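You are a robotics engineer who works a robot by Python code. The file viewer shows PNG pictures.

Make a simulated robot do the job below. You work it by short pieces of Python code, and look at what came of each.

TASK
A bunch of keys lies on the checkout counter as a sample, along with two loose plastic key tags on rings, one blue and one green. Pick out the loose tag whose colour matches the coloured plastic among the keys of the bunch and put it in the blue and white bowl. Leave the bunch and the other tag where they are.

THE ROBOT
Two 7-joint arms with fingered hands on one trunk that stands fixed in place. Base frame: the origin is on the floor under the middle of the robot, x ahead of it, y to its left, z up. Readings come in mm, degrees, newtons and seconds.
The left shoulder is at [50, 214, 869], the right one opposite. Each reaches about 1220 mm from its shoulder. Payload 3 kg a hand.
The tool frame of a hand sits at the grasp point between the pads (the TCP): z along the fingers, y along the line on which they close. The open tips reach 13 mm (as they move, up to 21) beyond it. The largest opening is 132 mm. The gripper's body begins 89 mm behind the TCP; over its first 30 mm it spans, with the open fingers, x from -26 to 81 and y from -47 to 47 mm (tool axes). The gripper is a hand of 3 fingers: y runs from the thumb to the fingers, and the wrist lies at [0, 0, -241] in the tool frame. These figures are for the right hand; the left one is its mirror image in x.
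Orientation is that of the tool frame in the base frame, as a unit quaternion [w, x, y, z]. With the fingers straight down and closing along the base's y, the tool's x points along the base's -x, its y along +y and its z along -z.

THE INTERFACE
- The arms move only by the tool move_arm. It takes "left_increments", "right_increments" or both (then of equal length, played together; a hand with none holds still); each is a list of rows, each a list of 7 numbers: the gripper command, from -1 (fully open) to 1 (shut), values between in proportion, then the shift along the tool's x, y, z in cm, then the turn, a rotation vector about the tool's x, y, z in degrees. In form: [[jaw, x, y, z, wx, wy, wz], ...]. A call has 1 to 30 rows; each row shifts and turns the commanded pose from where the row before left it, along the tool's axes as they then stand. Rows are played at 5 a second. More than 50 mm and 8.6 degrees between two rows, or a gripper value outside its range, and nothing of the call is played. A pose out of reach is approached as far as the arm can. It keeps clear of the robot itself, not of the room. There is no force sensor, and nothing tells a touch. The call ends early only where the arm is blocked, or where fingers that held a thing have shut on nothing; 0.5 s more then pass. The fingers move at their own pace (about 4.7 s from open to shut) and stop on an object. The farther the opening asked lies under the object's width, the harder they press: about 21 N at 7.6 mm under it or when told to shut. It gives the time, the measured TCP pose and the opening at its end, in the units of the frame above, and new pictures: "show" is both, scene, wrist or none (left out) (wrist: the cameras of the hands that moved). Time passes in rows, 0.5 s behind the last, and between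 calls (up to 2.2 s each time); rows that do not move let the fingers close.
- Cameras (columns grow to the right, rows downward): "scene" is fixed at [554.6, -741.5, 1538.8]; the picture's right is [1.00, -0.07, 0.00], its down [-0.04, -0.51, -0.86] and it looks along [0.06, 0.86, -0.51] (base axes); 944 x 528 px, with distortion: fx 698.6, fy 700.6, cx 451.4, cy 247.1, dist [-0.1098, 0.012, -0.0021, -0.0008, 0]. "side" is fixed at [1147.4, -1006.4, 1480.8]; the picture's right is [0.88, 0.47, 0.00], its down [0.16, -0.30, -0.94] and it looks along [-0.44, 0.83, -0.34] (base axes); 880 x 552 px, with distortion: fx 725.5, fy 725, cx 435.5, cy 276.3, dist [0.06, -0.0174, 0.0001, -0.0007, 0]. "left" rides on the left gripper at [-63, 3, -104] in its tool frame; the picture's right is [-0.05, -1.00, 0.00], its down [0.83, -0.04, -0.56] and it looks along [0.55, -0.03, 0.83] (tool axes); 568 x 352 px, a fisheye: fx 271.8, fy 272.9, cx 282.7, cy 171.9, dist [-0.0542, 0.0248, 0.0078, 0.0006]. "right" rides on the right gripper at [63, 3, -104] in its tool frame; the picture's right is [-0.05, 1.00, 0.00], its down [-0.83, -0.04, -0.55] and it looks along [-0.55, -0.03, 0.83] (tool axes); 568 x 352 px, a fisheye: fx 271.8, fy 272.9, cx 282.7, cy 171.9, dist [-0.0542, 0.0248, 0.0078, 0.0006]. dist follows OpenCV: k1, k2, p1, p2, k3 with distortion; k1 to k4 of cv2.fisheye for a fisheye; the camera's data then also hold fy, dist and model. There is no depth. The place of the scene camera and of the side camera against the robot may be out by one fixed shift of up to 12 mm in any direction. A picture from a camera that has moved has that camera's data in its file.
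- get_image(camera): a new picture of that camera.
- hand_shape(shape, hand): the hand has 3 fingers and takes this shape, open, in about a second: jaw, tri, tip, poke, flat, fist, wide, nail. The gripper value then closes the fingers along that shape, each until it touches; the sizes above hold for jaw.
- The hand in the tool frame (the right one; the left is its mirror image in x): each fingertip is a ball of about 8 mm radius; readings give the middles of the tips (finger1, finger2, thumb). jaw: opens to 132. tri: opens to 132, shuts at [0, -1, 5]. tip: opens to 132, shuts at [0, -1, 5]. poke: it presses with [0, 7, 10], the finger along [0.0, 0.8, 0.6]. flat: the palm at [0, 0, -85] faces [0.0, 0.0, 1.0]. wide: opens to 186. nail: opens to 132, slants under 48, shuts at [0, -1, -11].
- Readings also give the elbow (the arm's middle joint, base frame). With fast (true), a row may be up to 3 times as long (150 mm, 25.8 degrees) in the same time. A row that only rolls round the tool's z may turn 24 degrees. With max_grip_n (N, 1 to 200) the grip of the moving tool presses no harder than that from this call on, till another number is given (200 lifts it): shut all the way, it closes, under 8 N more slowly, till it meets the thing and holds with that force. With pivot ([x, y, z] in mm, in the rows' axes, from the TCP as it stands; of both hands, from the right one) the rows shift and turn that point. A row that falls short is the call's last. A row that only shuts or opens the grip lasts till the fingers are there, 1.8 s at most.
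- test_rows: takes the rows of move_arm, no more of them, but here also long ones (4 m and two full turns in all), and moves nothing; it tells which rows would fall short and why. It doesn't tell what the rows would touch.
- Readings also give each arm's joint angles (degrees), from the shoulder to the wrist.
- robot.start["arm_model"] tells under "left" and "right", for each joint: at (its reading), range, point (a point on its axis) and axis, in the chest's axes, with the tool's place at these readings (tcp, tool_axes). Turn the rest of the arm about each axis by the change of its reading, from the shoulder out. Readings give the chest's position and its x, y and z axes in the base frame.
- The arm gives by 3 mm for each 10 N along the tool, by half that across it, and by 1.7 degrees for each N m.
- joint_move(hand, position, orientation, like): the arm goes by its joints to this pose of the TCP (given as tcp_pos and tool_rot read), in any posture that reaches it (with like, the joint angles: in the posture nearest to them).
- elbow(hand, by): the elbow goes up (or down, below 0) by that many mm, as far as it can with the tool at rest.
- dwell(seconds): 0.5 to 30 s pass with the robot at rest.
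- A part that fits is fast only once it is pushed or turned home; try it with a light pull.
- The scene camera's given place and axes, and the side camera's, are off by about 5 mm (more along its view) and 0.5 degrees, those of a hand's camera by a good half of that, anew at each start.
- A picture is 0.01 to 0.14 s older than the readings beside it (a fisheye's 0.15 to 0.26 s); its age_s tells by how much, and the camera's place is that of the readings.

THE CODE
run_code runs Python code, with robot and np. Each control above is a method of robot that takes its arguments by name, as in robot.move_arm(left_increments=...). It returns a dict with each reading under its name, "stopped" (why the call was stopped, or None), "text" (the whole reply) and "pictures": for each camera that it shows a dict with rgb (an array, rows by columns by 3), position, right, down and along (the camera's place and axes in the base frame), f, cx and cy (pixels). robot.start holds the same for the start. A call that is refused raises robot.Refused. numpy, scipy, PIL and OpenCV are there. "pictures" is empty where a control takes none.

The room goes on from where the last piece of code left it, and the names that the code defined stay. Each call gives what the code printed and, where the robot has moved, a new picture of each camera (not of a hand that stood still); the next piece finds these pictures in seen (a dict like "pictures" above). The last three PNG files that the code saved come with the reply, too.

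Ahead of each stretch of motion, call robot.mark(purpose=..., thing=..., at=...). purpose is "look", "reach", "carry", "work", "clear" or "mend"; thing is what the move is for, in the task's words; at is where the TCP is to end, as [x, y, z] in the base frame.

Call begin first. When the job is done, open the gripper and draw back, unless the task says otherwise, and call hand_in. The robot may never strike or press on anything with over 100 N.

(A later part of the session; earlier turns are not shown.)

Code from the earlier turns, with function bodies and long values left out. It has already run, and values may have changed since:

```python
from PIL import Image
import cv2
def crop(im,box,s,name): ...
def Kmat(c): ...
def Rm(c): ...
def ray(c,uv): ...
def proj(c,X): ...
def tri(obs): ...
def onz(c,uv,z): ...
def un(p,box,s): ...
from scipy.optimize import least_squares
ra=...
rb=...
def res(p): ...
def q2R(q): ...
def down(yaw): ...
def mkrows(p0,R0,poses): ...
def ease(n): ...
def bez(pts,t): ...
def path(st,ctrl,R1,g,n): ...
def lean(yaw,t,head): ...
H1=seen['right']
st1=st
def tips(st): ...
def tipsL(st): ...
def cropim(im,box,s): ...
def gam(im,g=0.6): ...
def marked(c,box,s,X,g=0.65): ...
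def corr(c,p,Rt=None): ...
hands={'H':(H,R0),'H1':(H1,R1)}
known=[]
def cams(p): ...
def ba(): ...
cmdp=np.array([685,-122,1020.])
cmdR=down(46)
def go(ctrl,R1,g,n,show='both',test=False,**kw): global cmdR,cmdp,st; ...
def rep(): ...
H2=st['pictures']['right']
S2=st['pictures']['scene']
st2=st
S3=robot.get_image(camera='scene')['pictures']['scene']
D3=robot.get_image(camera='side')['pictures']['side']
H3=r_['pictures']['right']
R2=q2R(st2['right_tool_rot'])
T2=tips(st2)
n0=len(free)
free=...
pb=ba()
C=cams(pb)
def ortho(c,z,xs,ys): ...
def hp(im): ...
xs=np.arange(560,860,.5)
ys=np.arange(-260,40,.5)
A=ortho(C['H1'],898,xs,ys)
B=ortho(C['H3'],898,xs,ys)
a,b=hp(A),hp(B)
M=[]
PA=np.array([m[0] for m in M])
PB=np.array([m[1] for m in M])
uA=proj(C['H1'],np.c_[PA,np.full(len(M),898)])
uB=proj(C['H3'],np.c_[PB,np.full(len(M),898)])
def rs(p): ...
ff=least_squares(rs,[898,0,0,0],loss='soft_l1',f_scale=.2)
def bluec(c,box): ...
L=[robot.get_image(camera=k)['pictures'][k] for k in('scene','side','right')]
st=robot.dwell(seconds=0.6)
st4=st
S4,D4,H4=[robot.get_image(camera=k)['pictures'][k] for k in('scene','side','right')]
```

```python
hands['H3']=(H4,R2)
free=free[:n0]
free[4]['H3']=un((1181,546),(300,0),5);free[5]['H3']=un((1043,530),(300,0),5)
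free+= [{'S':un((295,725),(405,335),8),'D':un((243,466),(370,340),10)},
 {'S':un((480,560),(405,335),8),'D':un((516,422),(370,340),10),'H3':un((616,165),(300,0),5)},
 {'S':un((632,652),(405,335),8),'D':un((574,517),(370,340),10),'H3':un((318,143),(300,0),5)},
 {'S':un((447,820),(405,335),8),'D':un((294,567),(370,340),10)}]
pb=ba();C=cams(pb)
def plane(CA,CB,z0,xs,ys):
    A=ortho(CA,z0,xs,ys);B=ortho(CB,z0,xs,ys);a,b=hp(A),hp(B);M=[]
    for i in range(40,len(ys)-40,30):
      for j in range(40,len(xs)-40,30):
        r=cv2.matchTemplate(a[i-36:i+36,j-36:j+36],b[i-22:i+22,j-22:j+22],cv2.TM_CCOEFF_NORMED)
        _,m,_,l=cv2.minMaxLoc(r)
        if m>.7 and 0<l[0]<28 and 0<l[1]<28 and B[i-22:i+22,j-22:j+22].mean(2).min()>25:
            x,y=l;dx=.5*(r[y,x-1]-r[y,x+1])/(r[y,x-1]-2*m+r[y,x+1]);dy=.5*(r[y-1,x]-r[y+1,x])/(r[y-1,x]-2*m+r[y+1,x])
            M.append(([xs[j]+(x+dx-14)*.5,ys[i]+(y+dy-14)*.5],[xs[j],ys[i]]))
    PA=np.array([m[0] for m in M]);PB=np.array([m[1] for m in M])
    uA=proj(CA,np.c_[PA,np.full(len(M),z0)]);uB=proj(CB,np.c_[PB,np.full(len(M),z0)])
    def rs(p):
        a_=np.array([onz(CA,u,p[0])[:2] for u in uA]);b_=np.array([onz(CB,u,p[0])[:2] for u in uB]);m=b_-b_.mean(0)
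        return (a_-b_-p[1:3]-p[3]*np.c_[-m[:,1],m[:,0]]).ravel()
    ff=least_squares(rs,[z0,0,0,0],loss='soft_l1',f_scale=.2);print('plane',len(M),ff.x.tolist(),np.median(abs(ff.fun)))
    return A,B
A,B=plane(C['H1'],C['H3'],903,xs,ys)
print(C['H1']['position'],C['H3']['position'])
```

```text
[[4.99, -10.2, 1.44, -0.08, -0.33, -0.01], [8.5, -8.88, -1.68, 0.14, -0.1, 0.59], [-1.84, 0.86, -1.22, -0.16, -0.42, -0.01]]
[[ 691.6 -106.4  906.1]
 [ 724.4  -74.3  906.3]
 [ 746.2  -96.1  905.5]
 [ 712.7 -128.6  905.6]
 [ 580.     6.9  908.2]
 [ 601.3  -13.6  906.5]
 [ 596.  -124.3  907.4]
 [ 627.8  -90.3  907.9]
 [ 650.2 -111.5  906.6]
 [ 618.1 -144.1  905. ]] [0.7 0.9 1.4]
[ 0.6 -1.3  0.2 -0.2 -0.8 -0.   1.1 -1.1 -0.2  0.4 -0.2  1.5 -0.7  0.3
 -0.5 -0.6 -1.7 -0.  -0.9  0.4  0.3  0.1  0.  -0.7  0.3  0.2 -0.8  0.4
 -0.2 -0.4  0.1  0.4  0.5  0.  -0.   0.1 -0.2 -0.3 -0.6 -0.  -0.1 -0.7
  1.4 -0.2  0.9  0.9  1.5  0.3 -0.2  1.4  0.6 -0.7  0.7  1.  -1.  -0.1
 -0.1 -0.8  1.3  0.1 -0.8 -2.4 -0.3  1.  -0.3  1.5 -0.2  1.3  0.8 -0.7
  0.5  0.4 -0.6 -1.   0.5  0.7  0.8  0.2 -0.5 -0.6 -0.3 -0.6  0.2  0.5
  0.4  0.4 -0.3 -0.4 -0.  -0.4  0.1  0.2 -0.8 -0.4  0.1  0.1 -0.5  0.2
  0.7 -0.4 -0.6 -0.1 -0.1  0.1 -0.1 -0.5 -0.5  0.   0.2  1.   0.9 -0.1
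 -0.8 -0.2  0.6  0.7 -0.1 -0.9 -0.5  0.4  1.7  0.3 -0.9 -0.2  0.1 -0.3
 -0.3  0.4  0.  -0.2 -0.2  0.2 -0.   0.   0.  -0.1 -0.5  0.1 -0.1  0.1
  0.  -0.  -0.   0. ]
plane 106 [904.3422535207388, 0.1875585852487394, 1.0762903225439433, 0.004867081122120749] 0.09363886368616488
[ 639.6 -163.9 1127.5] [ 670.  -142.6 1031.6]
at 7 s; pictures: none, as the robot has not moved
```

```python
robot.mark(purpose='reach',thing='blue key tag',at=[623,-117,900])
go([[640,-114,932],[623,-117,916]],down(46.2),0.36,7)
st=robot.dwell(seconds=0.5);rep();st5=st
S5,D5,H5=[robot.get_image(camera=k)['pictures'][k] for k in('scene','side','right')]
crop(H5['rgb'],(195,50,375,220),6,'a.png')
crop(S5['rgb'],(400,350,530,460),8,'b.png')
crop(D5['rgb'],(365,335,465,420),10,'c.png')
```

```text
{'stopped': None, 't': 8.4, 'right_tcp_pos': [623.6, -119.5, 916.0], 'right_tool_rot': [0.001, -0.39, 0.921, -0.004], 'right_width': 42.2, 'right_shape': 'nail', 'right_fingertips': [[12.7, 29.2, -10.8], [-12.5, 29.6, -11.9], [-0.5, -29.9, -12.1]], 'right_joint angles': [-12.5, 10.9, 2.8, 20.9, -5.7, 21.1, -124.2], 'right_elbow': [420.3, -159.2, 1344.7], "right joints allow a turn about the tool's z of": [310.0, -50.0]}
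{'stopped': None, 't': 8.9, 'right_tcp_pos': [623.9, -119.4, 916.5], 'right_tool_rot': [0.001, -0.392, 0.92, -0.003], 'right_width': 42.2, 'right_shape': 'nail', 'right_fingertips': [[12.7, 29.2, -10.8], [-12.5, 29.6, -11.9], [-0.5, -29.9, -12.1]], 'right_joint angles': [-12.5, 10.9, 2.8, 20.9, -5.7, 21.2, -124.2], 'right_elbow': [420.3, -159.2, 1344.7]}
at 9 s; pictures: scene, right, side, a.png, b.png, c.png
```

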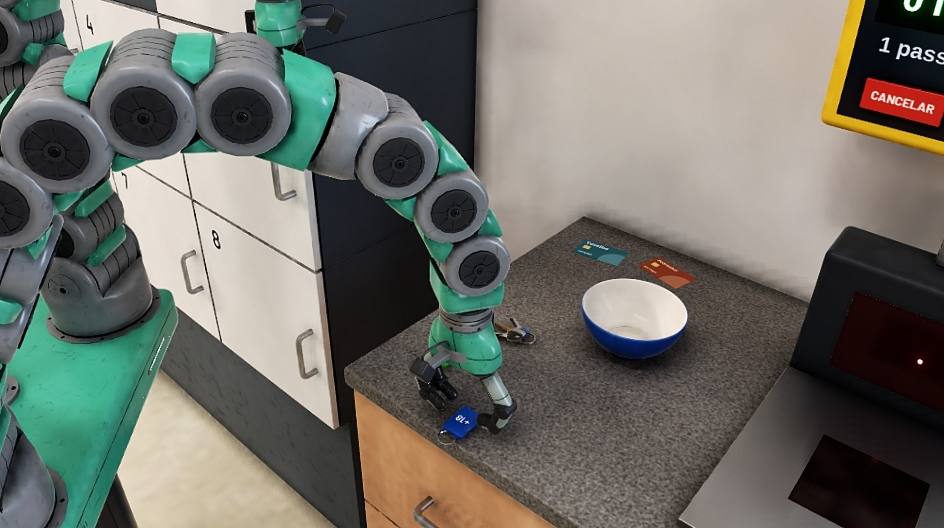

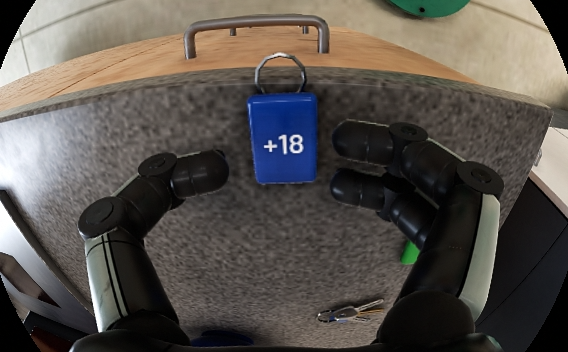

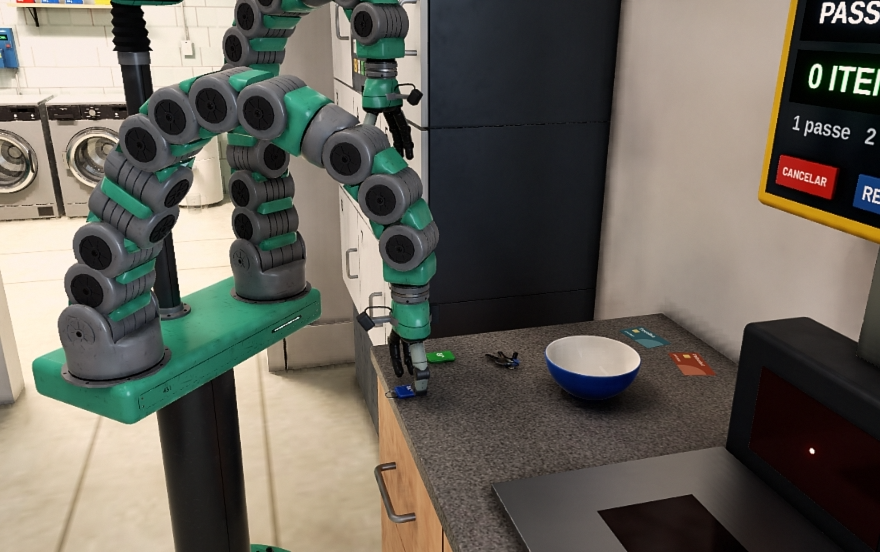

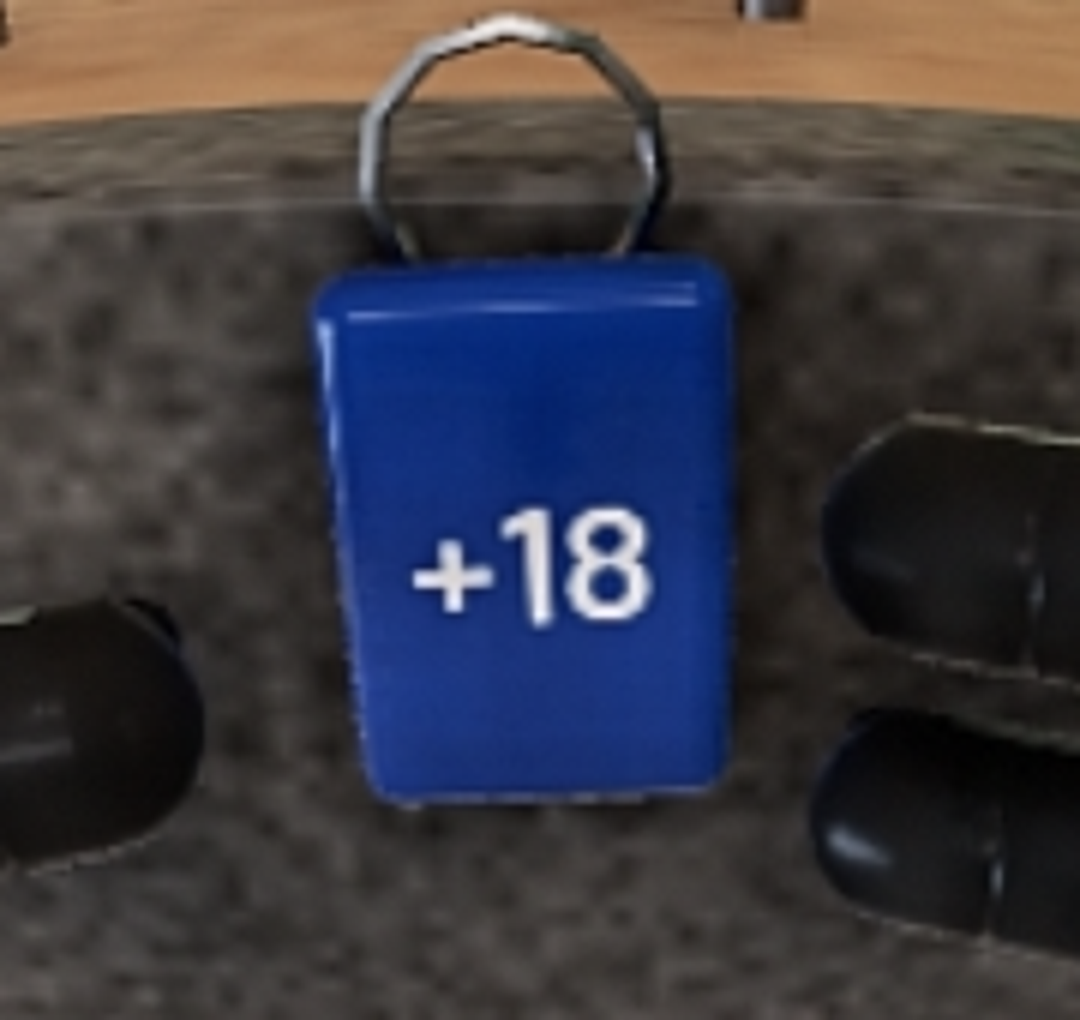

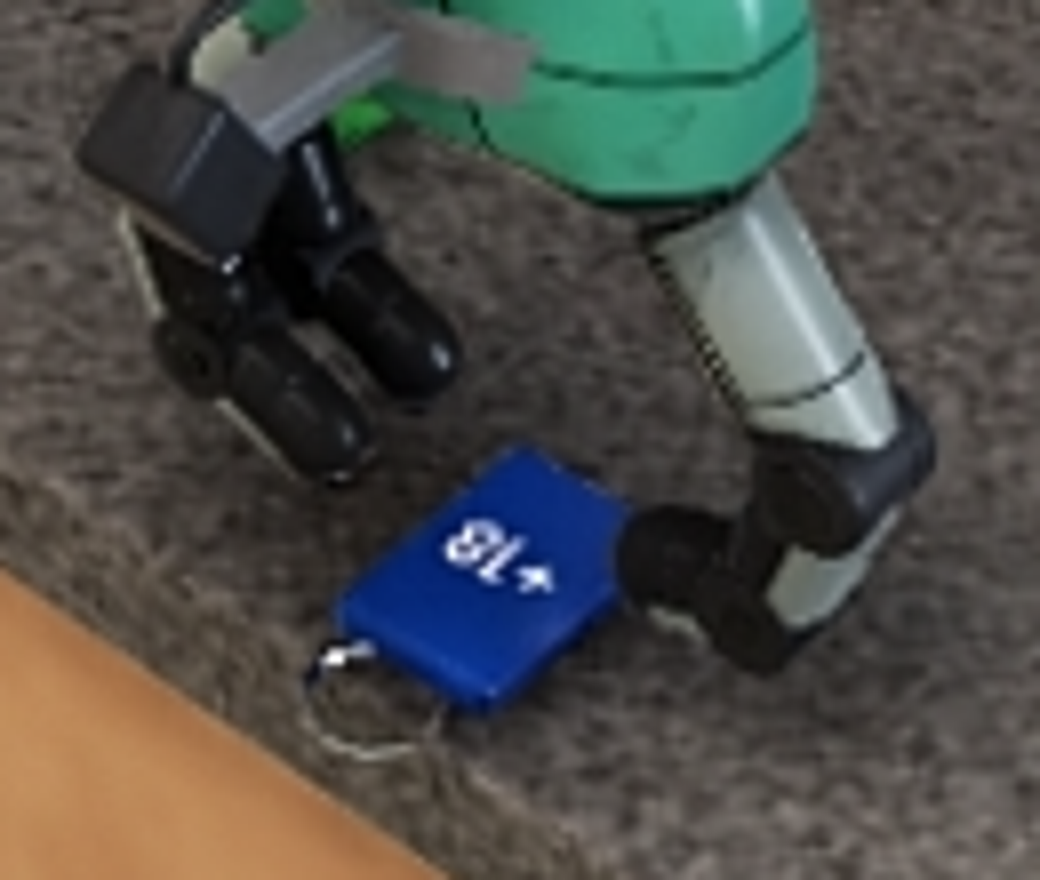

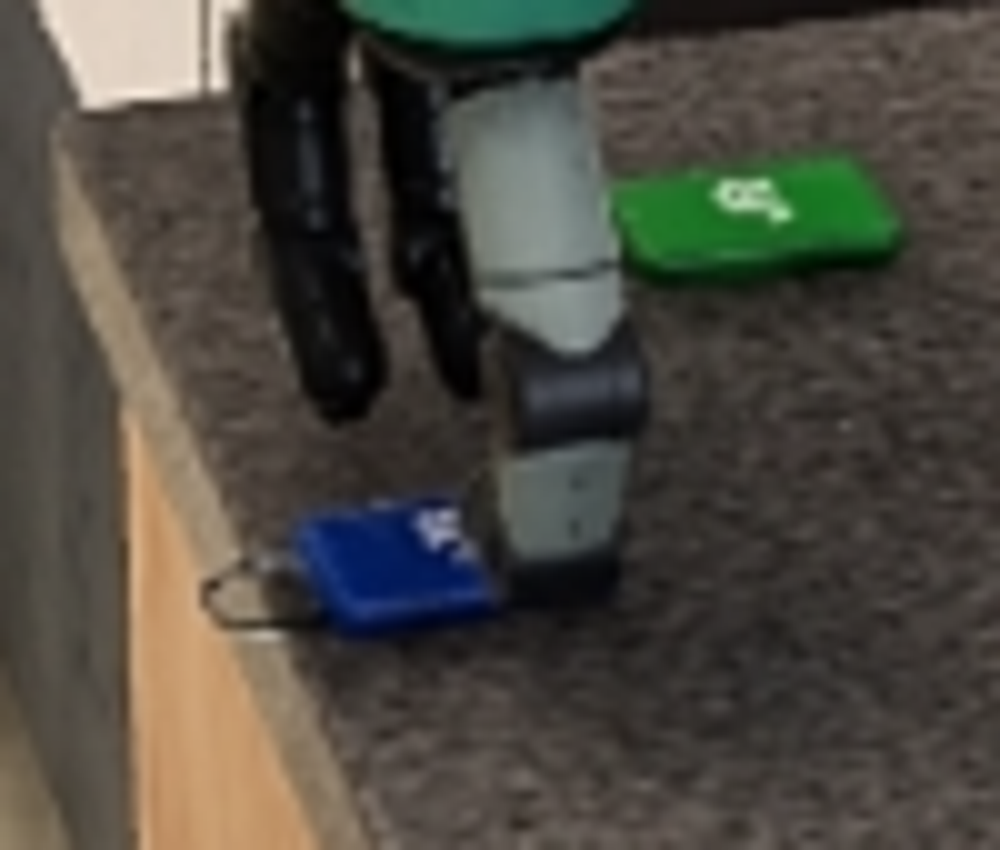

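```python
R5=q2R(st5['right_tool_rot']);hands['H5']=(H5,R5)
h5=[un(p,(195,50),6) for p in [(733,272),(727,793),(368,805),(313,290)]]
for fr,u in zip(free[n0:],h5): fr['H5']=u
T5=tips(st5)
for X,u in zip(T5,[(325,430),(412,352),(668,555)]): known.append(('S',X,un(u,(400,350),8),1))
pb=ba();C=cams(pb)
xs=np.arange(560,860,.5);ys=np.arange(-260,40,.5)
plane(C['H1'],C['H5'],903,xs,ys);A,B=plane(C['H3'],C['H5'],903,xs,ys)
plane(C['H1'],C['H3'],903,xs,ys)
for z in (904,906,908):
    X=np.array([onz(C['H5'],u,z) for u in h5]);Y=R5.inv().apply(X-st5['right_tcp_pos']);print(z,X.mean(0),Y.mean(0),Y.round(1).tolist())
# direct lateral stereo on the counter
a_=None
for z in np.arange(898,908,1.):
    a=hp(ortho(C['H3'],z,np.arange(680,730,.5),np.arange(-125,-85,.5)));b=hp(ortho(C['H5'],z,np.arange(675,735,.5),np.arange(-130,-80,.5)))
    r=cv2.matchTemplate(b,a,cv2.TM_CCOEFF_NORMED);_,m,_,l=cv2.minMaxLoc(r);print(z,round(m,2),(np.array(l)-10)*.5)
for k,s_ in(('H1',st1),('H3',st4),('H5',st5)): print(k,q2R(s_['right_tool_rot']).inv().apply(hands[k][0]['position']-s_['right_tcp_pos']))
```

```text
[[5.06, -10.46, 1.4, -0.07, -0.3, -0.01], [8.31, -9.19, -1.53, 0.14, -0.09, 0.58], [-2.06, 0.74, -1.05, -0.22, -0.37, 0.04]]
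[[ 691.5 -106.4  905.9]
 [ 724.3  -74.3  906.1]
 [ 746.2  -96.1  905.4]
 [ 712.6 -128.5  905.4]
 [ 580.     7.3  908. ]
 [ 601.3  -13.2  906.2]
 [ 594.9 -123.   906. ]
 [ 627.7  -89.6  907.3]
 [ 650.4 -111.5  907. ]
 [ 617.7 -145.   905.3]] [0.6 0.9 1.3]
[ 0.6 -1.3  0.2 -0.2 -0.8 -0.   1.  -1.1 -0.2  0.3 -0.2  1.4 -0.8  0.3
 -0.4 -0.9 -1.5  0.2 -0.8  0.5  0.4  0.1  0.1 -0.7  0.3  0.2 -0.8  0.5
 -0.2 -0.3  0.1  0.4  0.6  0.1  0.   0.2 -0.2 -0.3 -0.6 -0.1 -0.2 -0.7
  1.5 -0.3  1.   0.8  1.4  0.4 -0.2  1.4  0.7 -0.8  0.8  0.9 -0.9 -0.2
 -0.1 -0.8  1.3  0.1 -0.6 -2.5 -0.1  1.  -0.3  1.6 -0.1  1.2  0.9 -0.7
  0.6  0.2 -1.   1.   0.8 -0.6  0.1  0.4 -0.6 -1.   0.5  0.8  0.8  0.2
 -0.5 -0.6 -0.3 -0.7  0.2  0.5  0.4  0.4 -0.2 -0.4  0.  -0.4  0.   0.2
 -0.8 -0.3  0.1  0.1 -0.5  0.2  0.7 -0.3 -0.6 -0.  -0.   0.   0.  -0.6
 -0.3  0.   0.3  0.9  0.9 -0.  -0.8 -0.4  0.7  0.6  0.  -0.9 -0.4  0.4
  1.8  0.3 -0.9 -0.3 -0.9 -0.3 -0.4  0.6 -0.2  0.3 -0.1 -0.3 -0.1  0.2
  0.6  0.4 -0.6 -0.5  0.3 -0.5 -0.4 -0.2 -0.1  0.2 -0.  -0.4 -0.1  0.3
 -0.5 -0.   0.   0.3]
plane 95 [904.1415497894786, 2.643453242216727, 1.6738661925941216, 0.008605897378025286] 0.15309959110711288
plane 89 [905.9515770658243, 4.073519801212712, 0.8723313835958517, 0.004118849616734802] 0.12231061089009648
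plane 106 [904.1213412268281, 0.06334104242964504, 1.0527096006037422, 0.004939701418168257] 0.10726046847688203
904 [ 623.7 -116.2  904. ] [-2.2  2.5 12.5] [[22.1, 18.8, 12.4], [-26.8, 18.6, 12.4], [-26.4, -14.1, 12.6], [22.4, -13.4, 12.6]]
906 [ 622.9 -116.9  906. ] [-1.1  2.5 10.5] [[22.8, 18.5, 10.4], [-25.3, 18.4, 10.4], [-24.9, -13.8, 10.6], [23.0, -13.1, 10.6]]
908 [ 622.1 -117.6  908. ] [-0.   2.6  8.5] [[23.5, 18.3, 8.4], [-23.8, 18.1, 8.4], [-23.5, -13.4, 8.6], [23.7, -12.8, 8.6]]
898.0 0.95 [2.  0.5]
899.0 0.95 [1.5 0. ]
900.0 0.95 [0.5 0. ]
901.0 0.96 [0. 0.]
902.0 0.95 [-1.  -0.5]
903.0 0.96 [-1.5 -0.5]
904.0 0.96 [-2.5 -0.5]
905.0 0.95 [-3.  -0.5]
906.0 0.96 [-4. -1.]
907.0 0.95 [-5. -1.]
H1 [  63.3    3.7 -106. ]
H3 [  63.4    3.7 -106. ]
H5 [  63.1    3.9 -105.4]
at 9 s; pictures: none, as the robot has not moved
```

```python
tgt=cmdp+cmdR.apply([-0.5,2.6,0]);tgt[2]=898.5
robot.mark(purpose='reach',thing='blue key tag',at=tgt.tolist())
go([[tgt[0],tgt[1],906],tgt],down(46.4),0.36,5)
st6=st
S6,D6,H6=[robot.get_image(camera=k)['pictures'][k] for k in('scene','side','right')]
crop(H6['rgb'],(195,50,375,220),6,'a.png')
crop(S6['rgb'],(400,350,530,460),8,'b.png')
crop(D6['rgb'],(365,335,465,420),10,'c.png')
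```

```text
{'stopped': None, 't': 10.4, 'right_tcp_pos': [624.3, -116.6, 899.3], 'right_tool_rot': [0.001, -0.392, 0.92, -0.003], 'right_width': 42.2, 'right_shape': 'nail', 'right_fingertips': [[12.7, 29.2, -10.8], [-12.5, 29.6, -11.9], [-0.5, -29.9, -12.1]], 'right_joint angles': [-12.7, 11.3, 2.8, 21.2, -5.6, 20.3, -123.8], 'right_elbow': [427.1, -155.7, 1336.8], "right joints allow a turn about the tool's z of": [310.0, -50.0]}
at 10 s; pictures: scene, right, side, a.png, b.png, c.png
```

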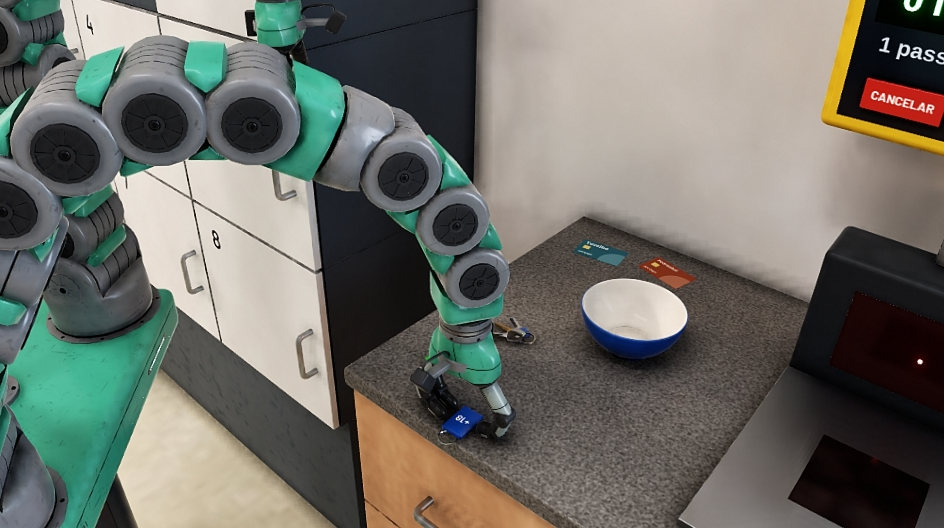

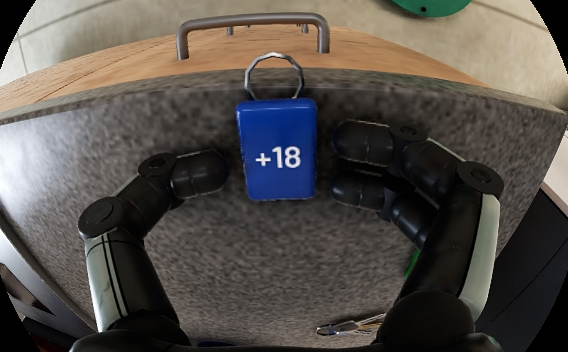

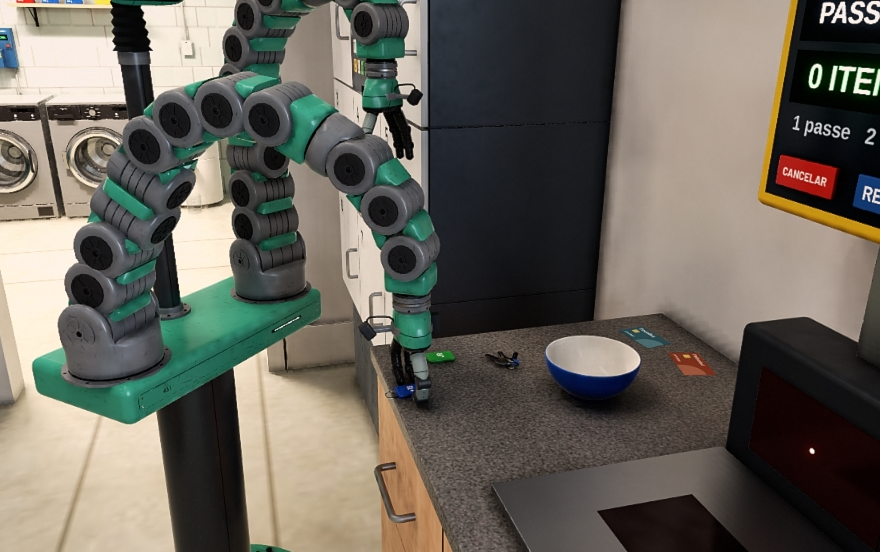

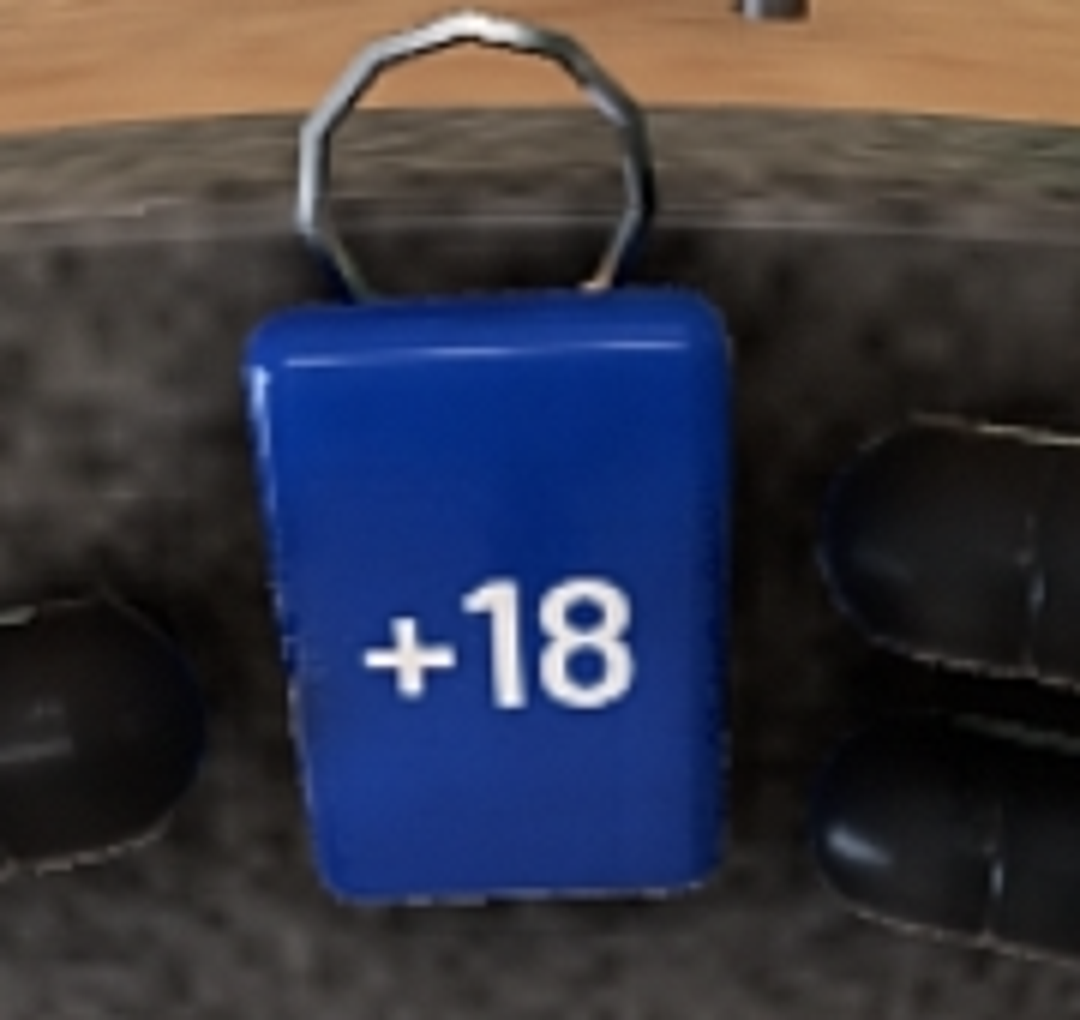

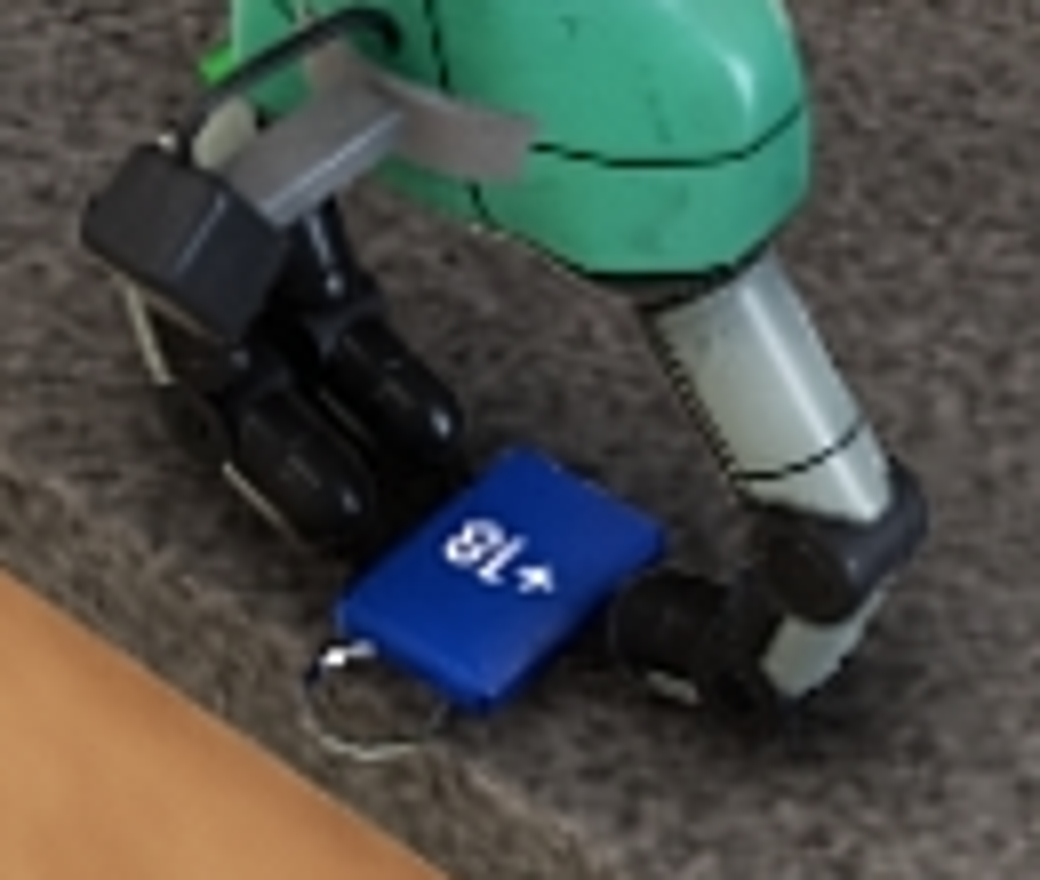

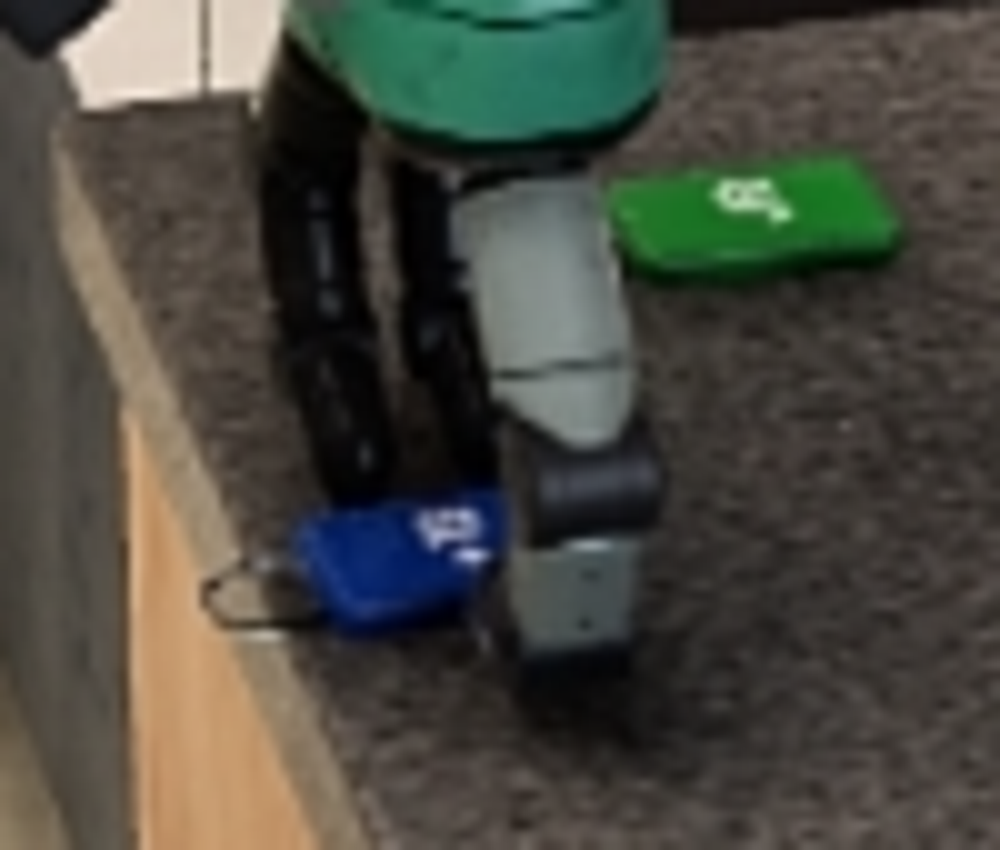

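```python
tgt=cmdp+cmdR.apply([0,-0.3,2.5])
robot.mark(purpose='reach',thing='blue key tag',at=tgt.tolist())
go([tgt],cmdR,0.36,1)
st7=st
H7=st['pictures']['right'];S7=st['pictures']['scene']
def scale(Ha,Hb,sta,z0=901):
    # same assumed pose for both; returns how much lower b is than a
    ca=corr(Ha,pb[12:18],q2R(sta['right_tool_rot']));cb=dict(ca);cb['rgb']=Hb['rgb']
    xs=np.arange(640,740,.4);ys=np.arange(-95,5,.4)
    a=hp(ortho(ca,z0,xs,ys));best=[]
    for dz in np.arange(-1,4.1,.25):
        cb['position']=ca['position']-[0,0,dz];b=hp(ortho(cb,z0,xs,ys))
        w=np.eye(2,3,dtype=np.float32);r=cv2.matchTemplate(a,b[30:-30,30:-30],cv2.TM_CCOEFF_NORMED);_,m,_,l=cv2.minMaxLoc(r)
        w[:,2]=l;cc,w=cv2.findTransformECC(b[30:-30,30:-30].copy(),a,w,cv2.MOTION_TRANSLATION);best.append((cc,dz,((w[:,2]-30)*.4).tolist()))
    return max(best)
print(scale(H6,H7,st6))
crop(H7['rgb'],(195,50,375,220),6,'a.png')
crop(gam(S7['rgb']),(400,350,530,460),8,'b.png')
```

```text
{'stopped': None, 't': 10.8, 'right_tcp_pos': [622.8, -114.9, 897.1], 'right_tool_rot': [0.001, -0.392, 0.92, -0.003], 'right_width': 42.0, 'right_shape': 'nail', 'right_fingertips': [[12.7, 29.2, -10.8], [-12.5, 29.6, -11.9], [-0.5, -29.9, -12.1]], 'right_joint angles': [-12.7, 11.3, 2.8, 21.3, -5.6, 20.2, -123.8], 'right_elbow': [427.8, -156.6, 1335.9], "right joints allow a turn about the tool's z of": [310.0, -60.0]}
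(0.9951112068615269, np.float64(0.75), [-0.10754089802503586, -0.012356567196547985])
at 11 s; pictures: scene, side, a.png, b.png
```

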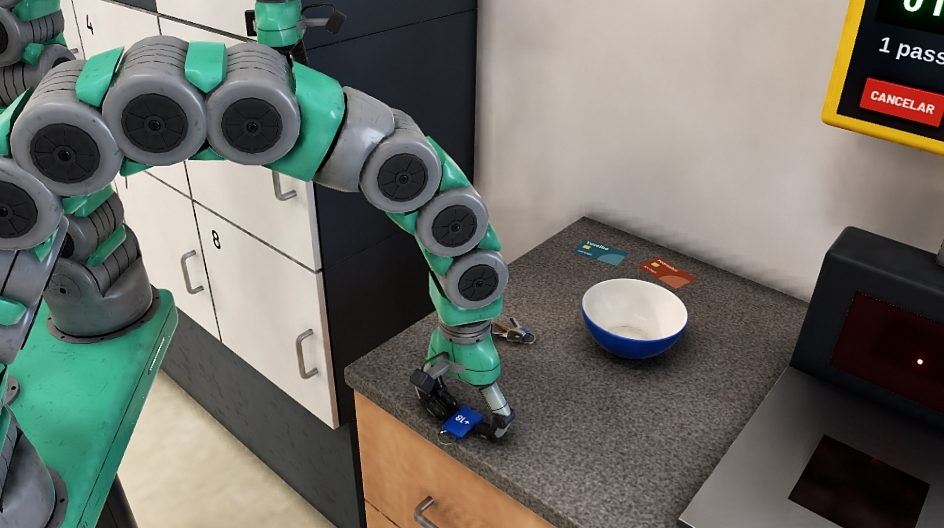

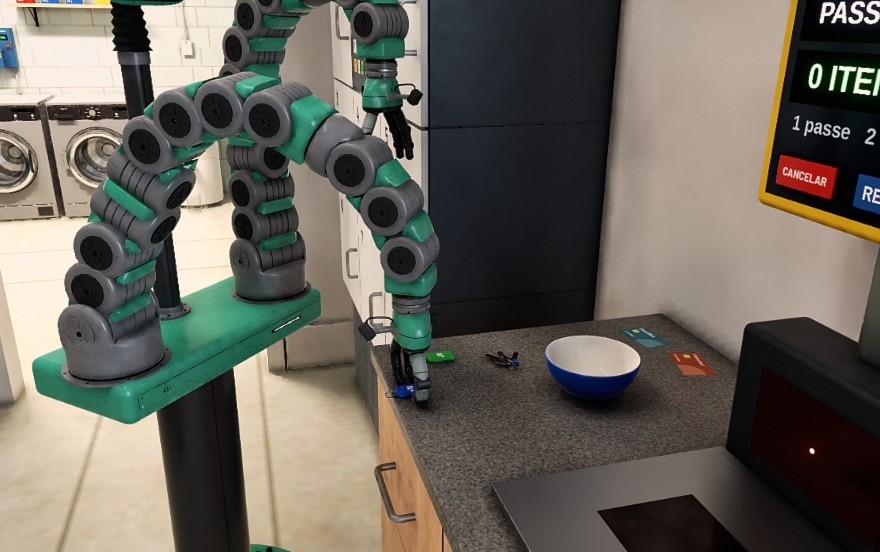

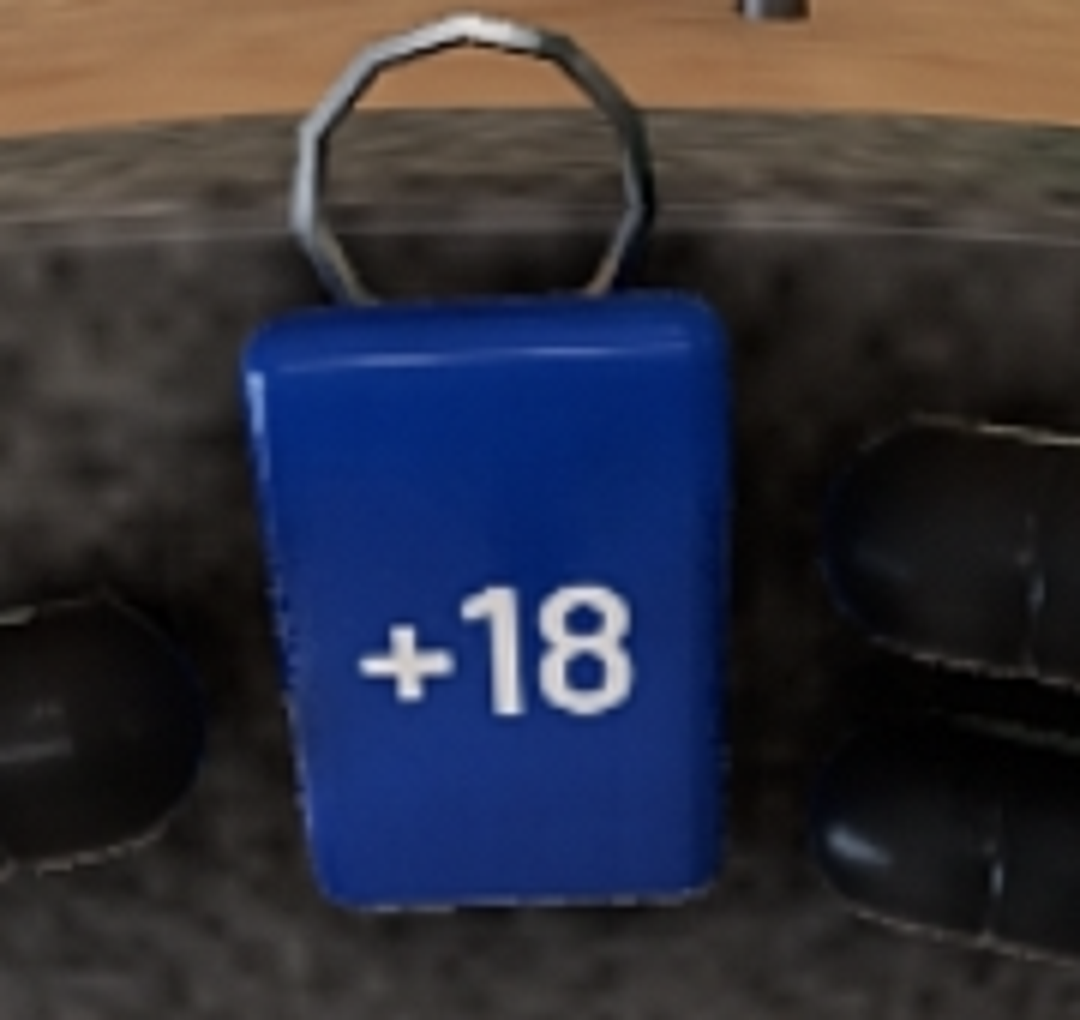

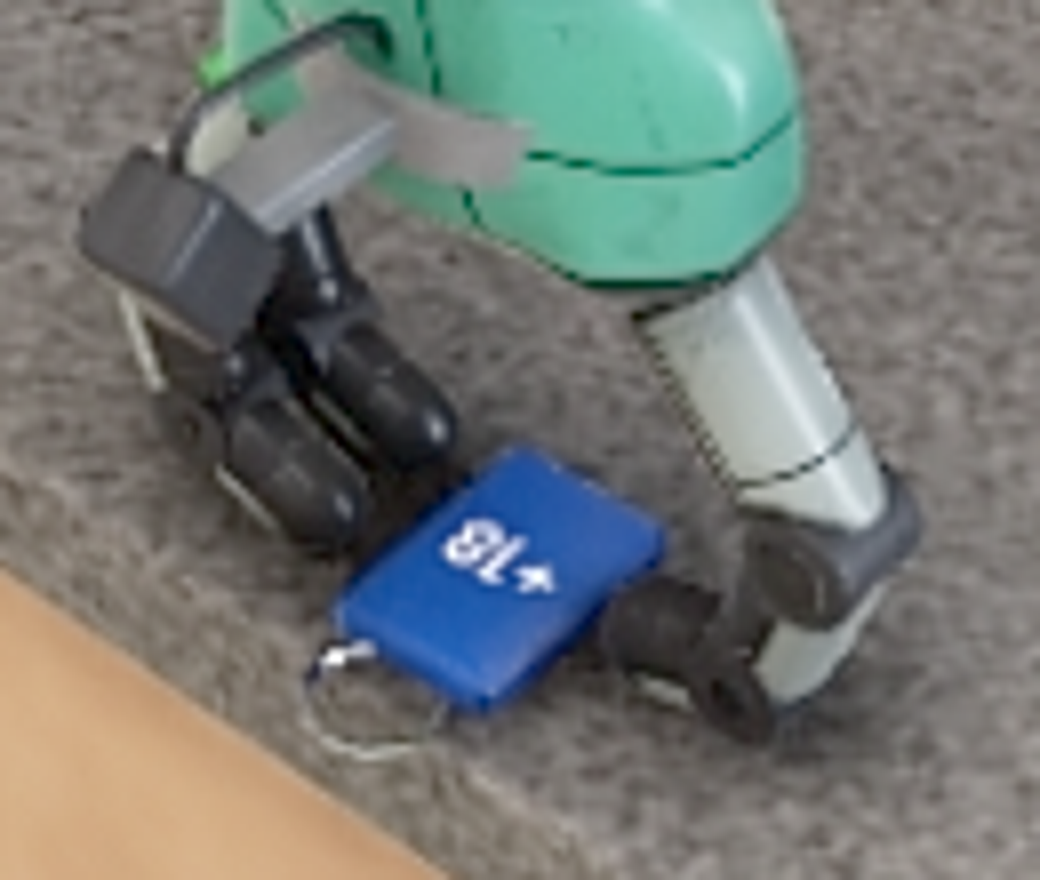

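```python
st=robot.move_arm(right_increments=[[1,0,0,0,0,0,0]],max_grip_n=5,show='both');rep();st8=st
H8=st['pictures']['right'];S8=st['pictures']['scene']
print(scale(H6,H8,st6))
crop(H8['rgb'],(195,50,375,220),6,'a.png')
crop(gam(S8['rgb']),(400,350,530,460),8,'b.png')
```

```text
{'stopped': None, 't': 12.3, 'right_tcp_pos': [622.7, -115.0, 896.8], 'right_tool_rot': [0.001, -0.392, 0.92, -0.003], 'right_width': 28.3, 'right_shape': 'nail', 'right_fingertips': [[12.2, 21.0, -11.3], [-11.5, 22.0, -10.5], [-0.9, -24.3, -11.3]], 'right_joint angles': [-12.7, 11.3, 2.8, 21.3, -5.7, 20.2, -123.8], 'right_elbow': [427.8, -156.6, 1335.9], "right joints allow a turn about the tool's z of": [310.0, -60.0]}
(0.9892250649577705, np.float64(3.0), [-0.9286338686943054, 0.22453613579273224])
at 12 s; pictures: scene, right, side, a.png, b.png
```

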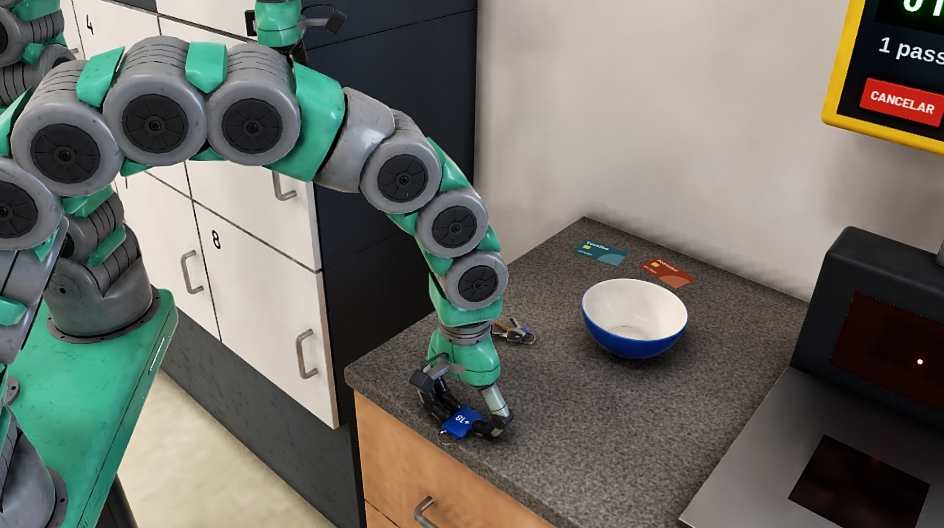

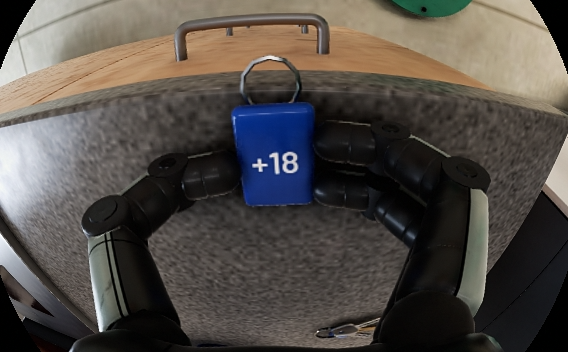

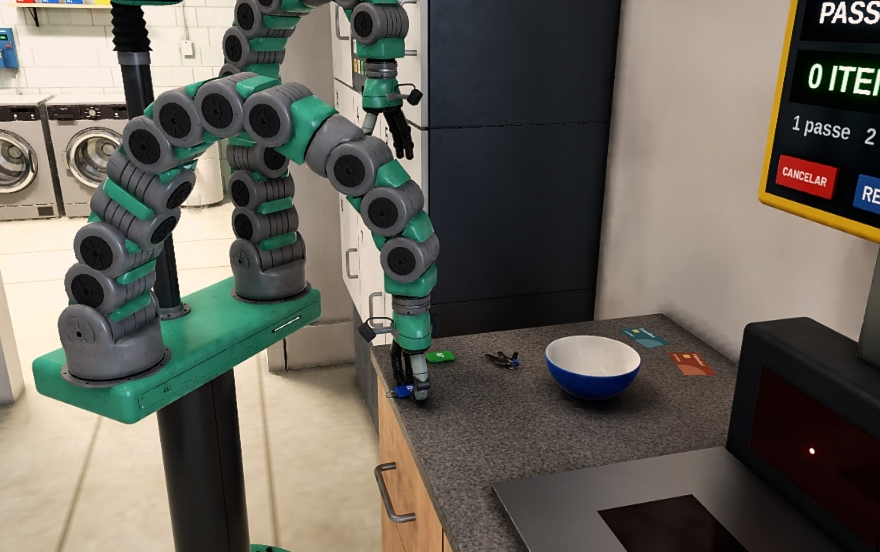

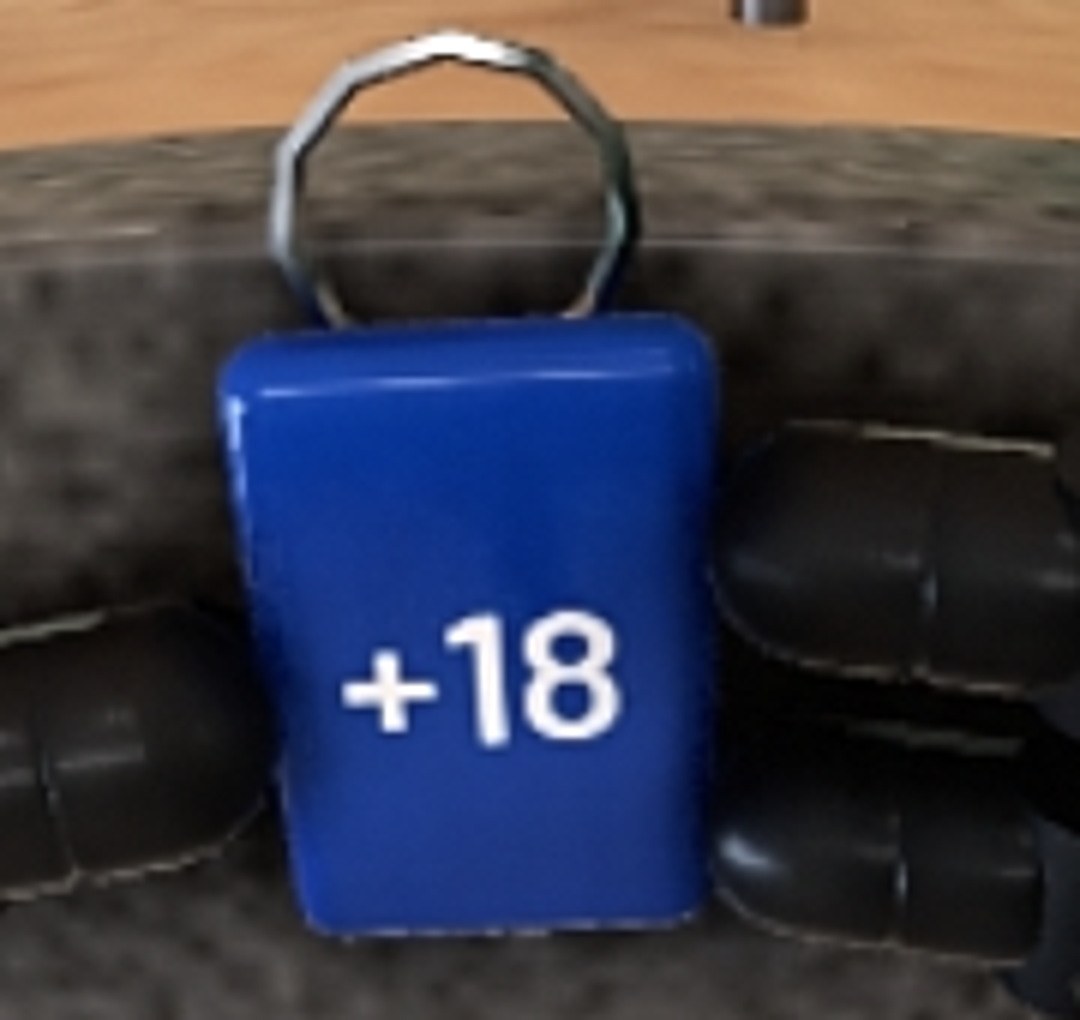

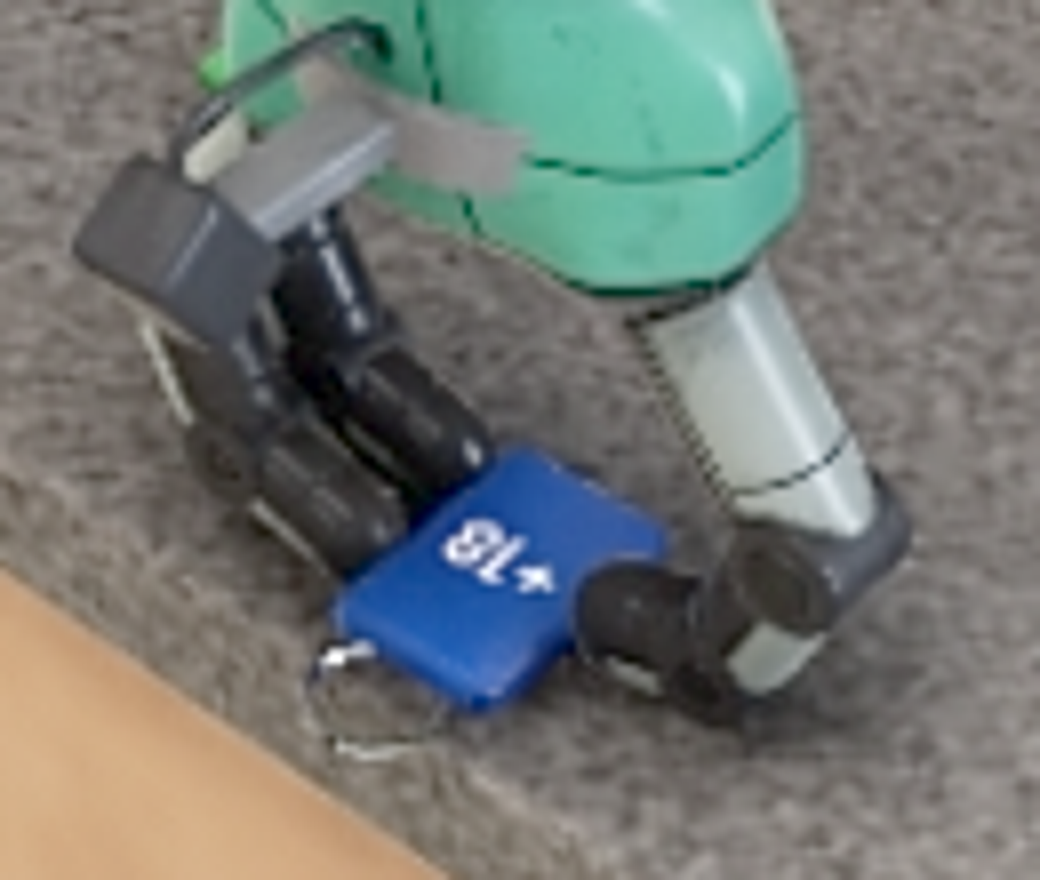

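```python
# bowl rim with corrected cameras
rh=[(202,286),(325,298),(262,271),(262,328)]
def res(p):
    r=[]
    for c,pts in((C['S'],ra),(C['D'],rb)):
        for u in pts: r.append(np.linalg.norm(onz(c,u,p[2])[:2]-p[:2])-p[3])
    return r
fb=least_squares(res,[870,30,965,75]);print(fb.x,np.abs(fb.fun).max(),[np.linalg.norm(onz(C['H1'],u,fb.x[2])[:2]-fb.x[:2]) for u in rh])
robot.mark(purpose='carry',thing='blue key tag',at=[float(fb.x[0]),float(fb.x[1]),925])
poses=[(1,cmdp+d,cmdR) for d in np.array([[0,0,8],[1,1,16],[4,3,24],[9,6,32]],float)]
st=robot.move_arm(right_increments=mkrows(cmdp,cmdR,poses),show='both');cmdp=poses[-1][1];rep();st9=st
H9=st['pictures']['right'];S9=st['pictures']['scene'];D9=robot.get_image(camera='side')['pictures']['side']
crop(H9['rgb'],(195,50,375,220),6,'a.png')
crop(gam(S9['rgb']),(400,330,540,450),8,'b.png')
crop(gam(D9['rgb']),(365,320,465,410),10,'c.png')
```

```text
[877.   22.4 968.7  73.9] 1.5922877660794228 [np.float64(76.00618234649127), np.float64(76.9993134755623), np.float64(73.80323077974752), np.float64(80.50094003922466)]
{'stopped': None, 't': 13.5, 'right_tcp_pos': [630.1, -110.4, 931.8], 'right_tool_rot': [0.0, -0.395, 0.919, -0.001], 'right_width': 27.5, 'right_shape': 'nail', 'right_fingertips': [[12.2, 21.0, -11.3], [-12.0, 20.6, -10.7], [-0.9, -24.3, -11.3]], 'right_joint angles': [-13.5, 11.1, 3.0, 19.8, -5.6, 22.4, -124.2], 'right_elbow': [424.2, -156.9, 1351.1], "right joints allow a turn about the tool's z of": [310.0, -50.0]}
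at 14 s; pictures: scene, right, side, a.png, b.png, c.png
```

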